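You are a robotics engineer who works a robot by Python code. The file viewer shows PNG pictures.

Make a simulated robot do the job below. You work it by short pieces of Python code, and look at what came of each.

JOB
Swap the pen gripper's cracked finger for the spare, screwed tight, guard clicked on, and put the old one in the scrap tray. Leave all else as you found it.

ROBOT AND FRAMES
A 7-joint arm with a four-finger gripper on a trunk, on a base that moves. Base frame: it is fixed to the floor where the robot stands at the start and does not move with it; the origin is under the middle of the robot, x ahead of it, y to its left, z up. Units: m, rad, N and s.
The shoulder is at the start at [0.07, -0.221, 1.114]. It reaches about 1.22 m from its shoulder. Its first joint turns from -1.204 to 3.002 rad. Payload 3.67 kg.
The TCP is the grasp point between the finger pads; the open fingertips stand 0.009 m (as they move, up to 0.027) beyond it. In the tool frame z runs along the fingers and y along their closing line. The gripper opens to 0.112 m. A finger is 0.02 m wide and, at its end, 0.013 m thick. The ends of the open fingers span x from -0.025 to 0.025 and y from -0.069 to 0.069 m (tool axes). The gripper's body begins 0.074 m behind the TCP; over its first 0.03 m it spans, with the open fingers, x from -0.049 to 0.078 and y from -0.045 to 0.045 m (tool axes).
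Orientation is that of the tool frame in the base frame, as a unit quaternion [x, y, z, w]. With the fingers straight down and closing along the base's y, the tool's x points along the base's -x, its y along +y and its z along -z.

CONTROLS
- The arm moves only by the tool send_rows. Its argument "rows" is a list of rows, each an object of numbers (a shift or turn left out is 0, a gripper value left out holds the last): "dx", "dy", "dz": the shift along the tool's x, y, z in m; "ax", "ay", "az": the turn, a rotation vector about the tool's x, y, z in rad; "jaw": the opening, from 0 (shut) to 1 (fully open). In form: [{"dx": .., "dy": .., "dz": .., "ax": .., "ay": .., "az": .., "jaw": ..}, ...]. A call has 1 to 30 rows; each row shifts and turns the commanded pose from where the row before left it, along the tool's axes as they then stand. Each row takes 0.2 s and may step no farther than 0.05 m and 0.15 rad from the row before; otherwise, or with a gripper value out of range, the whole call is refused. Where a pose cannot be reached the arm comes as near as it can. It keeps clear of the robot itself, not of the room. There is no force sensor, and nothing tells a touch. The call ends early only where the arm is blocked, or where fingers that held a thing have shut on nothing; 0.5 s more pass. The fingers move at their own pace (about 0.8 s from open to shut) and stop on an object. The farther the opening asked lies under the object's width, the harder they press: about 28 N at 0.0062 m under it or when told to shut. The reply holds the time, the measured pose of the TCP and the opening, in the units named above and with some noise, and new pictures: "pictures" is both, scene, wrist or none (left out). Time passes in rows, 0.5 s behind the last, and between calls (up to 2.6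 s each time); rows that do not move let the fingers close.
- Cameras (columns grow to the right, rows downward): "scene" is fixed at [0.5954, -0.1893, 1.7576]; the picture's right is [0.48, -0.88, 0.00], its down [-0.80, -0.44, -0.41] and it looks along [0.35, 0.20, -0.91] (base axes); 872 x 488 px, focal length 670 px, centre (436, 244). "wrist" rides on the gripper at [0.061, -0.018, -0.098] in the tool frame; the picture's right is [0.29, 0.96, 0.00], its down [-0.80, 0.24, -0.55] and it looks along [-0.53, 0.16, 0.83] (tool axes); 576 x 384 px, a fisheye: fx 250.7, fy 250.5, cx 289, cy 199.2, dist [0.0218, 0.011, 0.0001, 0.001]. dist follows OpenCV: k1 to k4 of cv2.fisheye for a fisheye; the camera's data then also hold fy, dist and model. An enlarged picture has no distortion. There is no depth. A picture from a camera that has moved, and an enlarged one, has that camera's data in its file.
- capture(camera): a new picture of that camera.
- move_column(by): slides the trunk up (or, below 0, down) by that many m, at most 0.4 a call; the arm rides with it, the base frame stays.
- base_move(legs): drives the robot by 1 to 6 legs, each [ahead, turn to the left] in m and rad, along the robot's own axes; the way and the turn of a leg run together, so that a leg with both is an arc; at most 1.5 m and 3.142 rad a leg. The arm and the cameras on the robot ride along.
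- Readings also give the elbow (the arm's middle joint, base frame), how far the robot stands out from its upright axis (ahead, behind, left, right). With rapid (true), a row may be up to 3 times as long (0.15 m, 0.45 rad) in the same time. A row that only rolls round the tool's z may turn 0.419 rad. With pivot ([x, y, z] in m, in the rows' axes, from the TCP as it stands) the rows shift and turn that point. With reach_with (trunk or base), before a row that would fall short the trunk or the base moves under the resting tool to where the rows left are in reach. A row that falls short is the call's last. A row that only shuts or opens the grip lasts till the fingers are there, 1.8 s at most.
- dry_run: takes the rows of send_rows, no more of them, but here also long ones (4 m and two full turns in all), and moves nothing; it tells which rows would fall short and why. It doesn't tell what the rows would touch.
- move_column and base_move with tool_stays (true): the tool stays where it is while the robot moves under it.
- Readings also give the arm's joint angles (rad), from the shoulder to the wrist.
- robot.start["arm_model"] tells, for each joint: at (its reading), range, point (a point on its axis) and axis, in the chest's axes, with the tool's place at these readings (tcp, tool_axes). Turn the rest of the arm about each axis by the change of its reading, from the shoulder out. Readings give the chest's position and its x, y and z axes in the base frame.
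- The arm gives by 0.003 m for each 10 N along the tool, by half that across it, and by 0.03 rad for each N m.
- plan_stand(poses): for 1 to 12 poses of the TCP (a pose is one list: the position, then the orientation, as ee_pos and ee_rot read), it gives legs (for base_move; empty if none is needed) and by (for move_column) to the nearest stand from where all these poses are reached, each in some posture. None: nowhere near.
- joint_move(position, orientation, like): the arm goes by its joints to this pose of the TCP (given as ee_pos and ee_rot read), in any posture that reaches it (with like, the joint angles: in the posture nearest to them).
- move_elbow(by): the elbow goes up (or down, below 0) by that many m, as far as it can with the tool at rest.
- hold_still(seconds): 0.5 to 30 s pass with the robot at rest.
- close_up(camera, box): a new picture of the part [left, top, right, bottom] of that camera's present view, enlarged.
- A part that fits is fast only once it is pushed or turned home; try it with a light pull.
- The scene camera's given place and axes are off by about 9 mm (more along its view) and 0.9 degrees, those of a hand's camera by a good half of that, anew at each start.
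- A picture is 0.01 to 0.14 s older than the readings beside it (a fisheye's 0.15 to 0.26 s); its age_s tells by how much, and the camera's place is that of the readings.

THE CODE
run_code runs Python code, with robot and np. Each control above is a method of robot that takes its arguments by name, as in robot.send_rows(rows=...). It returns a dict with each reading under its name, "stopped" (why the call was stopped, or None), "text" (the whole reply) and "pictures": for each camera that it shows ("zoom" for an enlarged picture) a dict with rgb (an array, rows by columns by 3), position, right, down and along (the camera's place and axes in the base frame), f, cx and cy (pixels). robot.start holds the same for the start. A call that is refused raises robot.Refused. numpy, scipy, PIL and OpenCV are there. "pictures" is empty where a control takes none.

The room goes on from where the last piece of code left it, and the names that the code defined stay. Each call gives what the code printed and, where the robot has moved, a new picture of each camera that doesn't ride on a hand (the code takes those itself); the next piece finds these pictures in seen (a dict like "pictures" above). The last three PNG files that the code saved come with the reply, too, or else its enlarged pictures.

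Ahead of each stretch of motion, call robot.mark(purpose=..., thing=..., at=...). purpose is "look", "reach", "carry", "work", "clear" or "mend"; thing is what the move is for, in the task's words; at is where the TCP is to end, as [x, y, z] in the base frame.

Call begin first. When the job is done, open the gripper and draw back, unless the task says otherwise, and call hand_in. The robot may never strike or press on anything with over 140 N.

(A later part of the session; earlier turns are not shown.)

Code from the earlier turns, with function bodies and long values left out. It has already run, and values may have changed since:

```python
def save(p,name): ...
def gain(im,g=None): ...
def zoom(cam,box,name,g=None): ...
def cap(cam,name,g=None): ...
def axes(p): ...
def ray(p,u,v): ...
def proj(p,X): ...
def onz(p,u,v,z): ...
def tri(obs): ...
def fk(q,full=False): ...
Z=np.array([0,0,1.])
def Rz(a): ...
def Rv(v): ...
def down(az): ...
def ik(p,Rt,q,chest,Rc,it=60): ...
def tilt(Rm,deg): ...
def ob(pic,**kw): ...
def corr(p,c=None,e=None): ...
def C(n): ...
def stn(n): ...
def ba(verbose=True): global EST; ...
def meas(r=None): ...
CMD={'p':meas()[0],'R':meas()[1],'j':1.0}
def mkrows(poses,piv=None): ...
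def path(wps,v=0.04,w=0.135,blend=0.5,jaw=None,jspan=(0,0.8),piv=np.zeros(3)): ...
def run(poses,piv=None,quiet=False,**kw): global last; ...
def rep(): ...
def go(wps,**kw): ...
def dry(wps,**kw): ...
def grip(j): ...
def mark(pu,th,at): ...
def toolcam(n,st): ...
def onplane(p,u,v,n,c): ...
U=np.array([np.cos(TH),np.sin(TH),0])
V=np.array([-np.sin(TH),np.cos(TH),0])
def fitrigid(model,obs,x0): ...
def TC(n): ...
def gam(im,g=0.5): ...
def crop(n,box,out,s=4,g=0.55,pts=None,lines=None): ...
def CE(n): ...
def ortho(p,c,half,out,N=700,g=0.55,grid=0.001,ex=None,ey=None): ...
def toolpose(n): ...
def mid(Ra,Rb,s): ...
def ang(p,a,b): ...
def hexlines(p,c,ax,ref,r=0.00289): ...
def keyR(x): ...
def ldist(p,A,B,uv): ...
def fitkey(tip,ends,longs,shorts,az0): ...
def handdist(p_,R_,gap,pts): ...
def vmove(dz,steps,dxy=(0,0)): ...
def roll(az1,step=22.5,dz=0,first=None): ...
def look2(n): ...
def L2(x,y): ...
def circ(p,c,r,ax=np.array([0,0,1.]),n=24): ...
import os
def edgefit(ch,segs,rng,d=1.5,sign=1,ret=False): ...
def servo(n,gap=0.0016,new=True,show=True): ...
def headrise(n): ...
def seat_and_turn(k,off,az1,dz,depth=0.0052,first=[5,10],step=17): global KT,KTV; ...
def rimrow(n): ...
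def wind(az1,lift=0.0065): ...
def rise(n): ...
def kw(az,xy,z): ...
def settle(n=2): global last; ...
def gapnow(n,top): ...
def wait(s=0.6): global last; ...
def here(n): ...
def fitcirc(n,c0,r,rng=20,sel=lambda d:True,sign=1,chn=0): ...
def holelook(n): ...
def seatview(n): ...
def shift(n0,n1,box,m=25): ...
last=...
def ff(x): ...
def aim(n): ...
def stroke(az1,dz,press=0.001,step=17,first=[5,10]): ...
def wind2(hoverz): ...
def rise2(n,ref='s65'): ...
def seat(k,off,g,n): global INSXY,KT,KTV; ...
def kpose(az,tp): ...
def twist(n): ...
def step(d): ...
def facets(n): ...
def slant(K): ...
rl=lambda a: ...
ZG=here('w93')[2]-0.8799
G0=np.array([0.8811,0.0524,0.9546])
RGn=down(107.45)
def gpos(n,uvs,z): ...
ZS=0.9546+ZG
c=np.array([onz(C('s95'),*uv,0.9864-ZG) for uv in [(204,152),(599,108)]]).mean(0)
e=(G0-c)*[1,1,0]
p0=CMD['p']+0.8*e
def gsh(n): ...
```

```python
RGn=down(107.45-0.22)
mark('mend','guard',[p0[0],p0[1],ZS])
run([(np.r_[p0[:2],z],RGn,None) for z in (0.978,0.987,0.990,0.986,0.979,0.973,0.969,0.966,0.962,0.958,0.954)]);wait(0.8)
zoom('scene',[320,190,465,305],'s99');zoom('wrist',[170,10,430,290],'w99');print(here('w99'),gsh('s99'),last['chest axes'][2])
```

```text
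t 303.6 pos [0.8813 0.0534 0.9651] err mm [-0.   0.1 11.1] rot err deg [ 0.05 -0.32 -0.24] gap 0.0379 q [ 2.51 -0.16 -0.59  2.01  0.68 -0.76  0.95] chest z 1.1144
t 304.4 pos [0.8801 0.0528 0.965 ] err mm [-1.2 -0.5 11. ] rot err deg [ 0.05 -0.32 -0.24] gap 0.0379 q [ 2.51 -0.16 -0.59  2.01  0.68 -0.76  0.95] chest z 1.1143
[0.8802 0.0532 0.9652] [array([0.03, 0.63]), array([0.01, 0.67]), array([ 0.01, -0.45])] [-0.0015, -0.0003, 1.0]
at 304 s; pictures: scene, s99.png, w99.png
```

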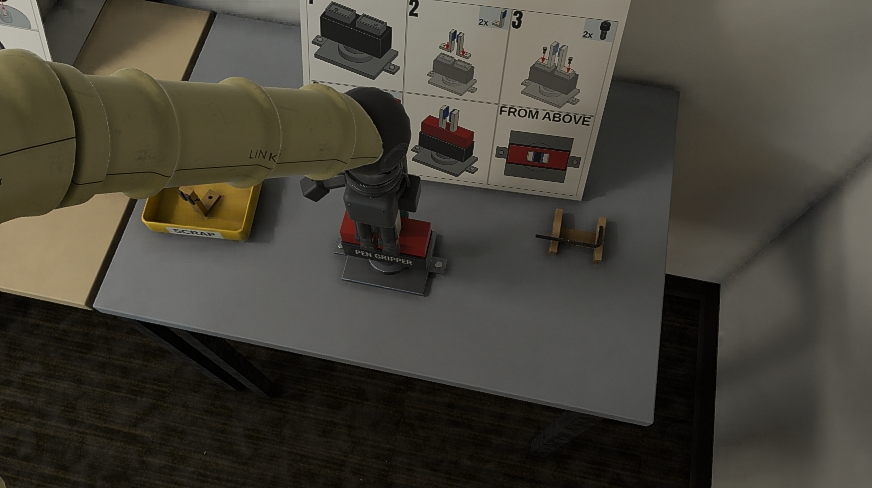

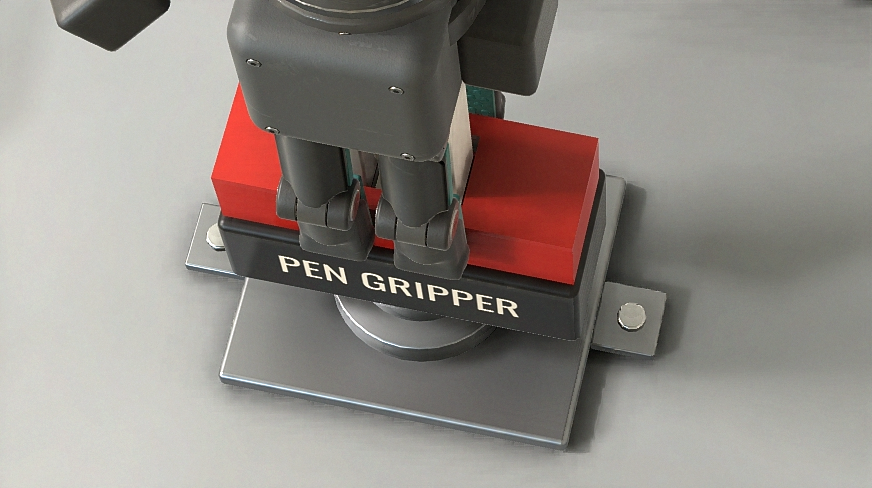

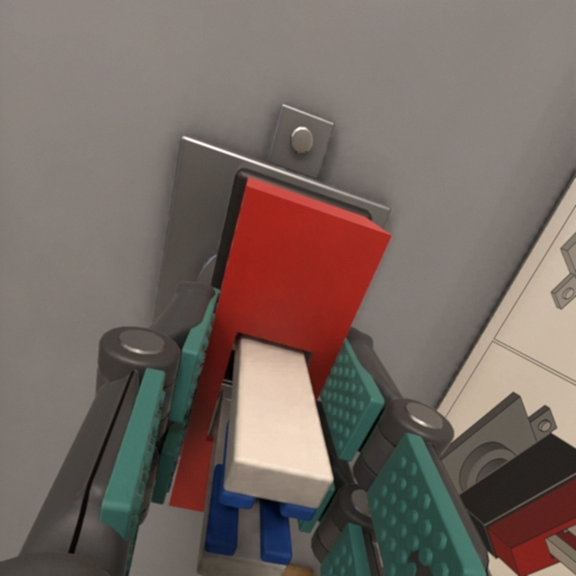

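```python
mark('work','guard',[p0[0],p0[1],0.967])
run([(np.r_[p0[:2],z],RGn,None) for z in (0.958,0.962,0.9645,0.966,0.967)]);wait(0.6)
zoom('scene',[320,190,465,305],'s100');zoom('wrist',[170,10,430,290],'w100');print(here('w100'),gsh('s100'),last['chest axes'][2]);os.remove('w100.png')
```

```text
t 305.5 pos [0.8802 0.0528 0.9651] err mm [-1.1 -0.5 -1.9] rot err deg [-0.02 -0.41 -0.24] gap 0.0379 q [ 2.51 -0.16 -0.59  2.02  0.68 -0.76  0.95] chest z 1.1131
t 306.1 pos [0.8802 0.0528 0.965 ] err mm [-1.1 -0.5 -2. ] rot err deg [-0.02 -0.41 -0.24] gap 0.0379 q [ 2.51 -0.16 -0.59  2.02  0.68 -0.76  0.95] chest z 1.1133
[0.8803 0.0532 0.9652] [array([0.25, 0.59]), array([0.07, 0.75]), array([-0.15, -0.5 ])] [0.0007, -0.0004, 1.0]
at 306 s; pictures: scene, s100.png
```

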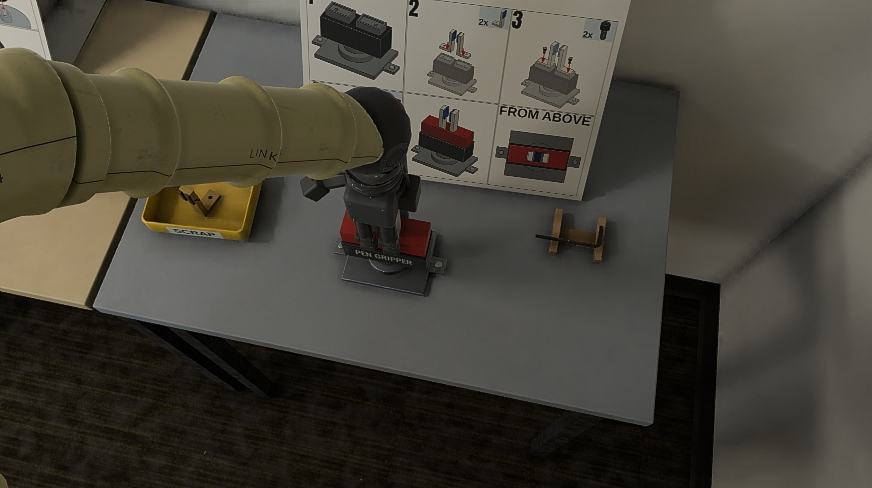

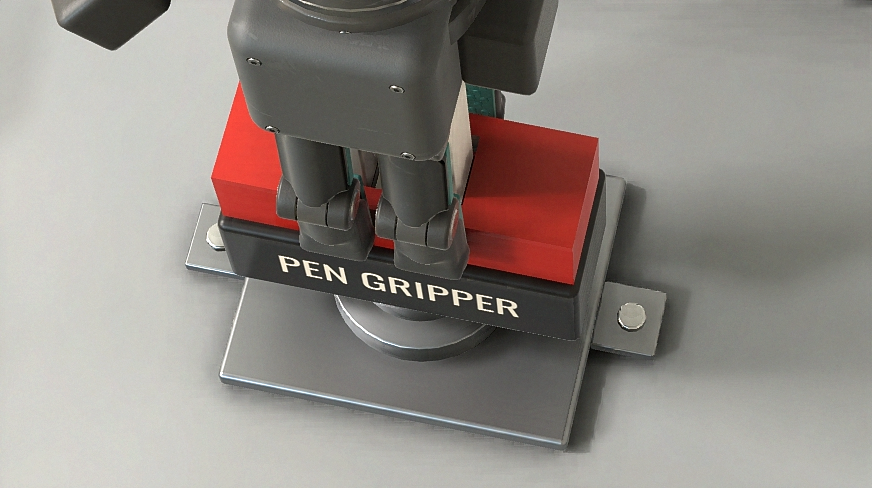

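```python
mark('clear','guard',CMD['p'])
grip(0.46);wait(0.6)
zoom('scene',[320,190,465,305],'s101');zoom('wrist',[170,10,430,290],'w101');print(here('w101'),gsh('s101'),last['chest axes'][2])
print('hand shift px',shift('s100','s101',(245,50,420,150),10),'per mm',proj(C('s101'),[0.84,0.04,1.061])-proj(C('s101'),[0.84,0.04,1.06]))
print('finger top',shift('w100','w101',(228,440,325,520),12),'per mm',proj(TC('w101'),[0.014,0,-0.040])-proj(TC('w101'),[0.014,0,-0.041]))
```

```text
t 306.9 pos [0.8802 0.0536 0.9675] err mm [-1.1  0.3  0.5] rot err deg [-0.02 -0.41 -0.24] gap 0.0511 q [ 2.52 -0.16 -0.59  2.02  0.68 -0.76  0.95] chest z 1.1133
t 307.5 pos [0.88   0.0534 0.9675] err mm [-1.3  0.1  0.5] rot err deg [-0.02 -0.41 -0.24] gap 0.0511 q [ 2.52 -0.16 -0.59  2.02  0.68 -0.76  0.95] chest z 1.1133
[0.8805 0.0536 0.9673] [array([0.09, 0.59]), array([-0.04,  0.7 ]), array([ 0.01, -0.45])] [0.0003, -0.0001, 1.0]
hand shift px (array([-3.6709, -3.9071]), np.float32(0.9565577)) per mm [-0.3271 -1.5628]
finger top (array([-2.494 , -3.8381]), np.float32(0.9940979)) per mm [-0.2062 -3.6422]
at 307 s; pictures: scene, s101.png, w101.png
```

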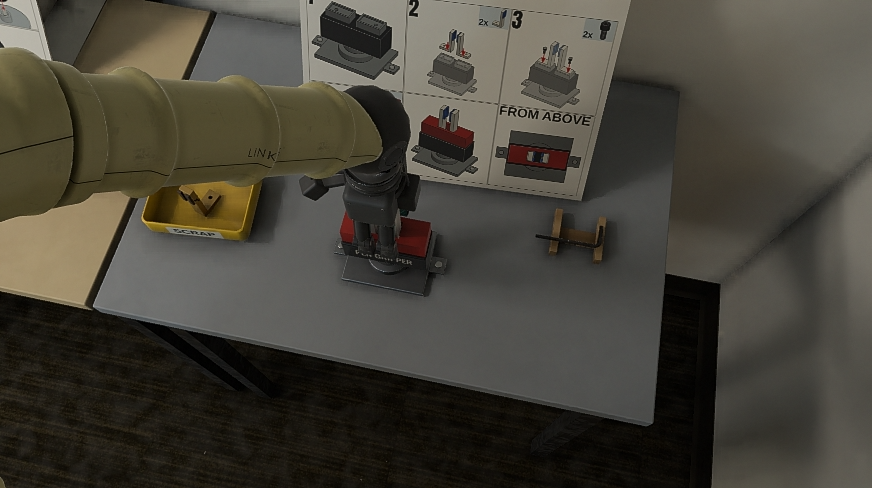

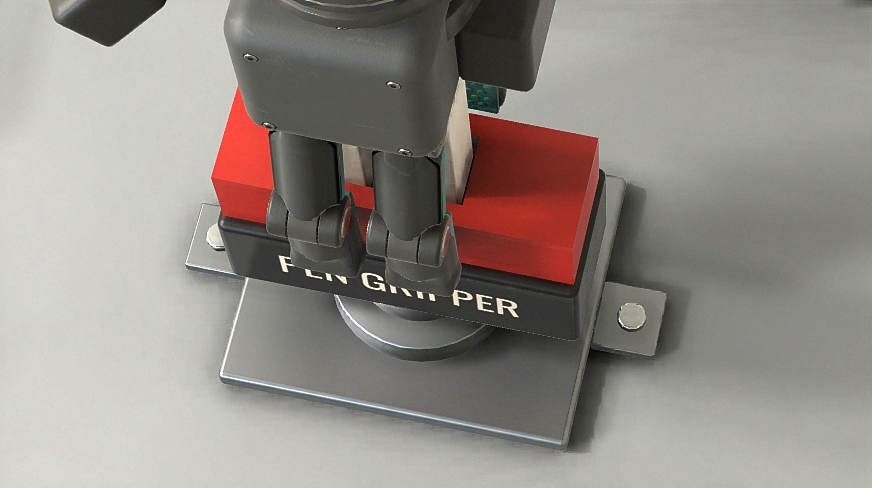

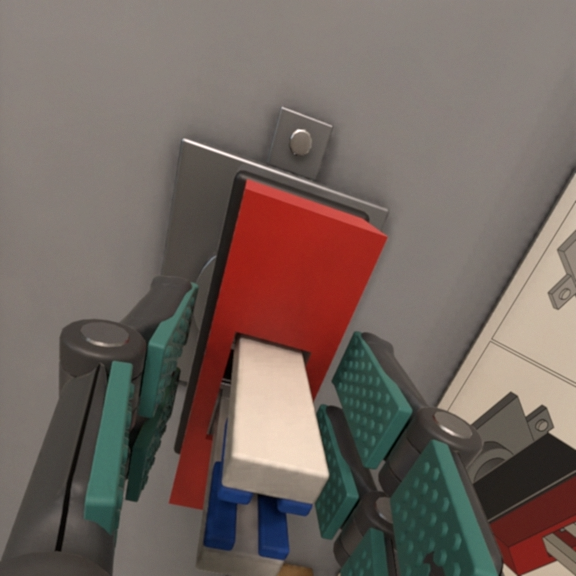

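```python
end=CMD['p']+0.16*Z-0.08*U+0.09*V
mark('clear','guard',end)
go([(CMD['p']+0.105*Z,None),(end,None)],v=0.03,jaw=1.0,jspan=(0,0.8));wait(0.5)
zoom('scene',[320,190,465,305],'s102');cap('wrist','w102',1.4);zoom('scene',[510,190,640,280],'s102k');print(gsh('s102'))
```

```text
t 309.8 pos [0.7785 0.1119 1.1286] err mm [ 0.5 -3.2  1.6] rot err deg [-0.02  0.16 -0.24] gap 0.1121 q [ 2.89 -0.26 -0.42  2.09  0.41 -0.97  1.29] chest z 1.1136
t 310.3 pos [0.7784 0.1122 1.1287] err mm [ 0.4 -2.9  1.7] rot err deg [-0.02  0.16 -0.24] gap 0.1121 q [ 2.89 -0.26 -0.42  2.09  0.41 -0.97  1.29] chest z 1.1136
[array([0.18, 0.57]), array([-0.25,  0.4 ]), array([ 0.02, -0.37])]
at 310 s; pictures: scene, s102.png, w102.png, s102k.png
```

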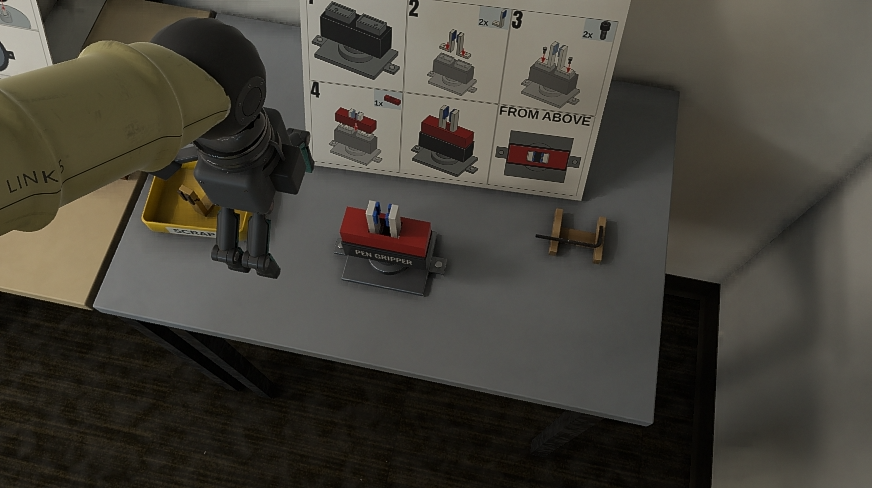

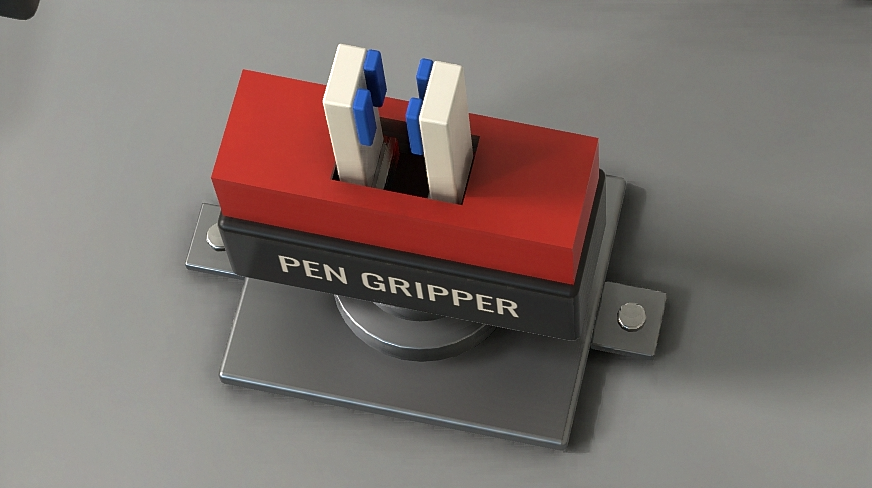

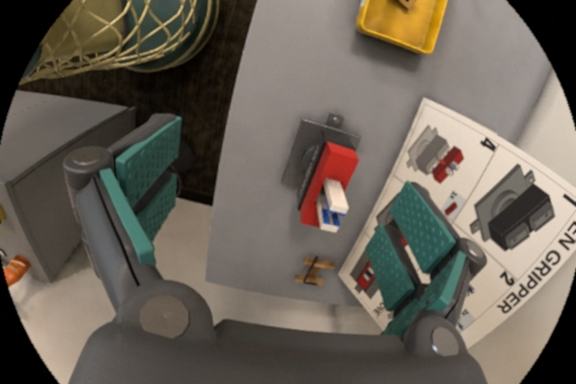

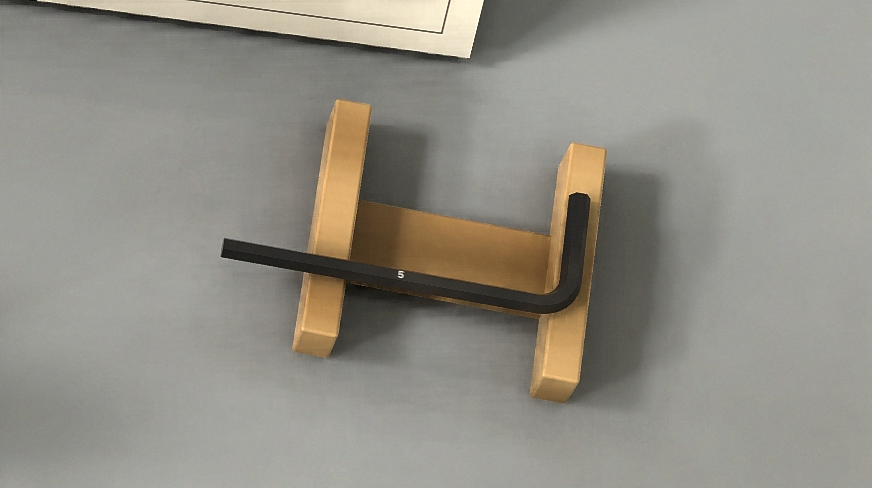

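Request:
hand_in()

```text
Handed in.
```

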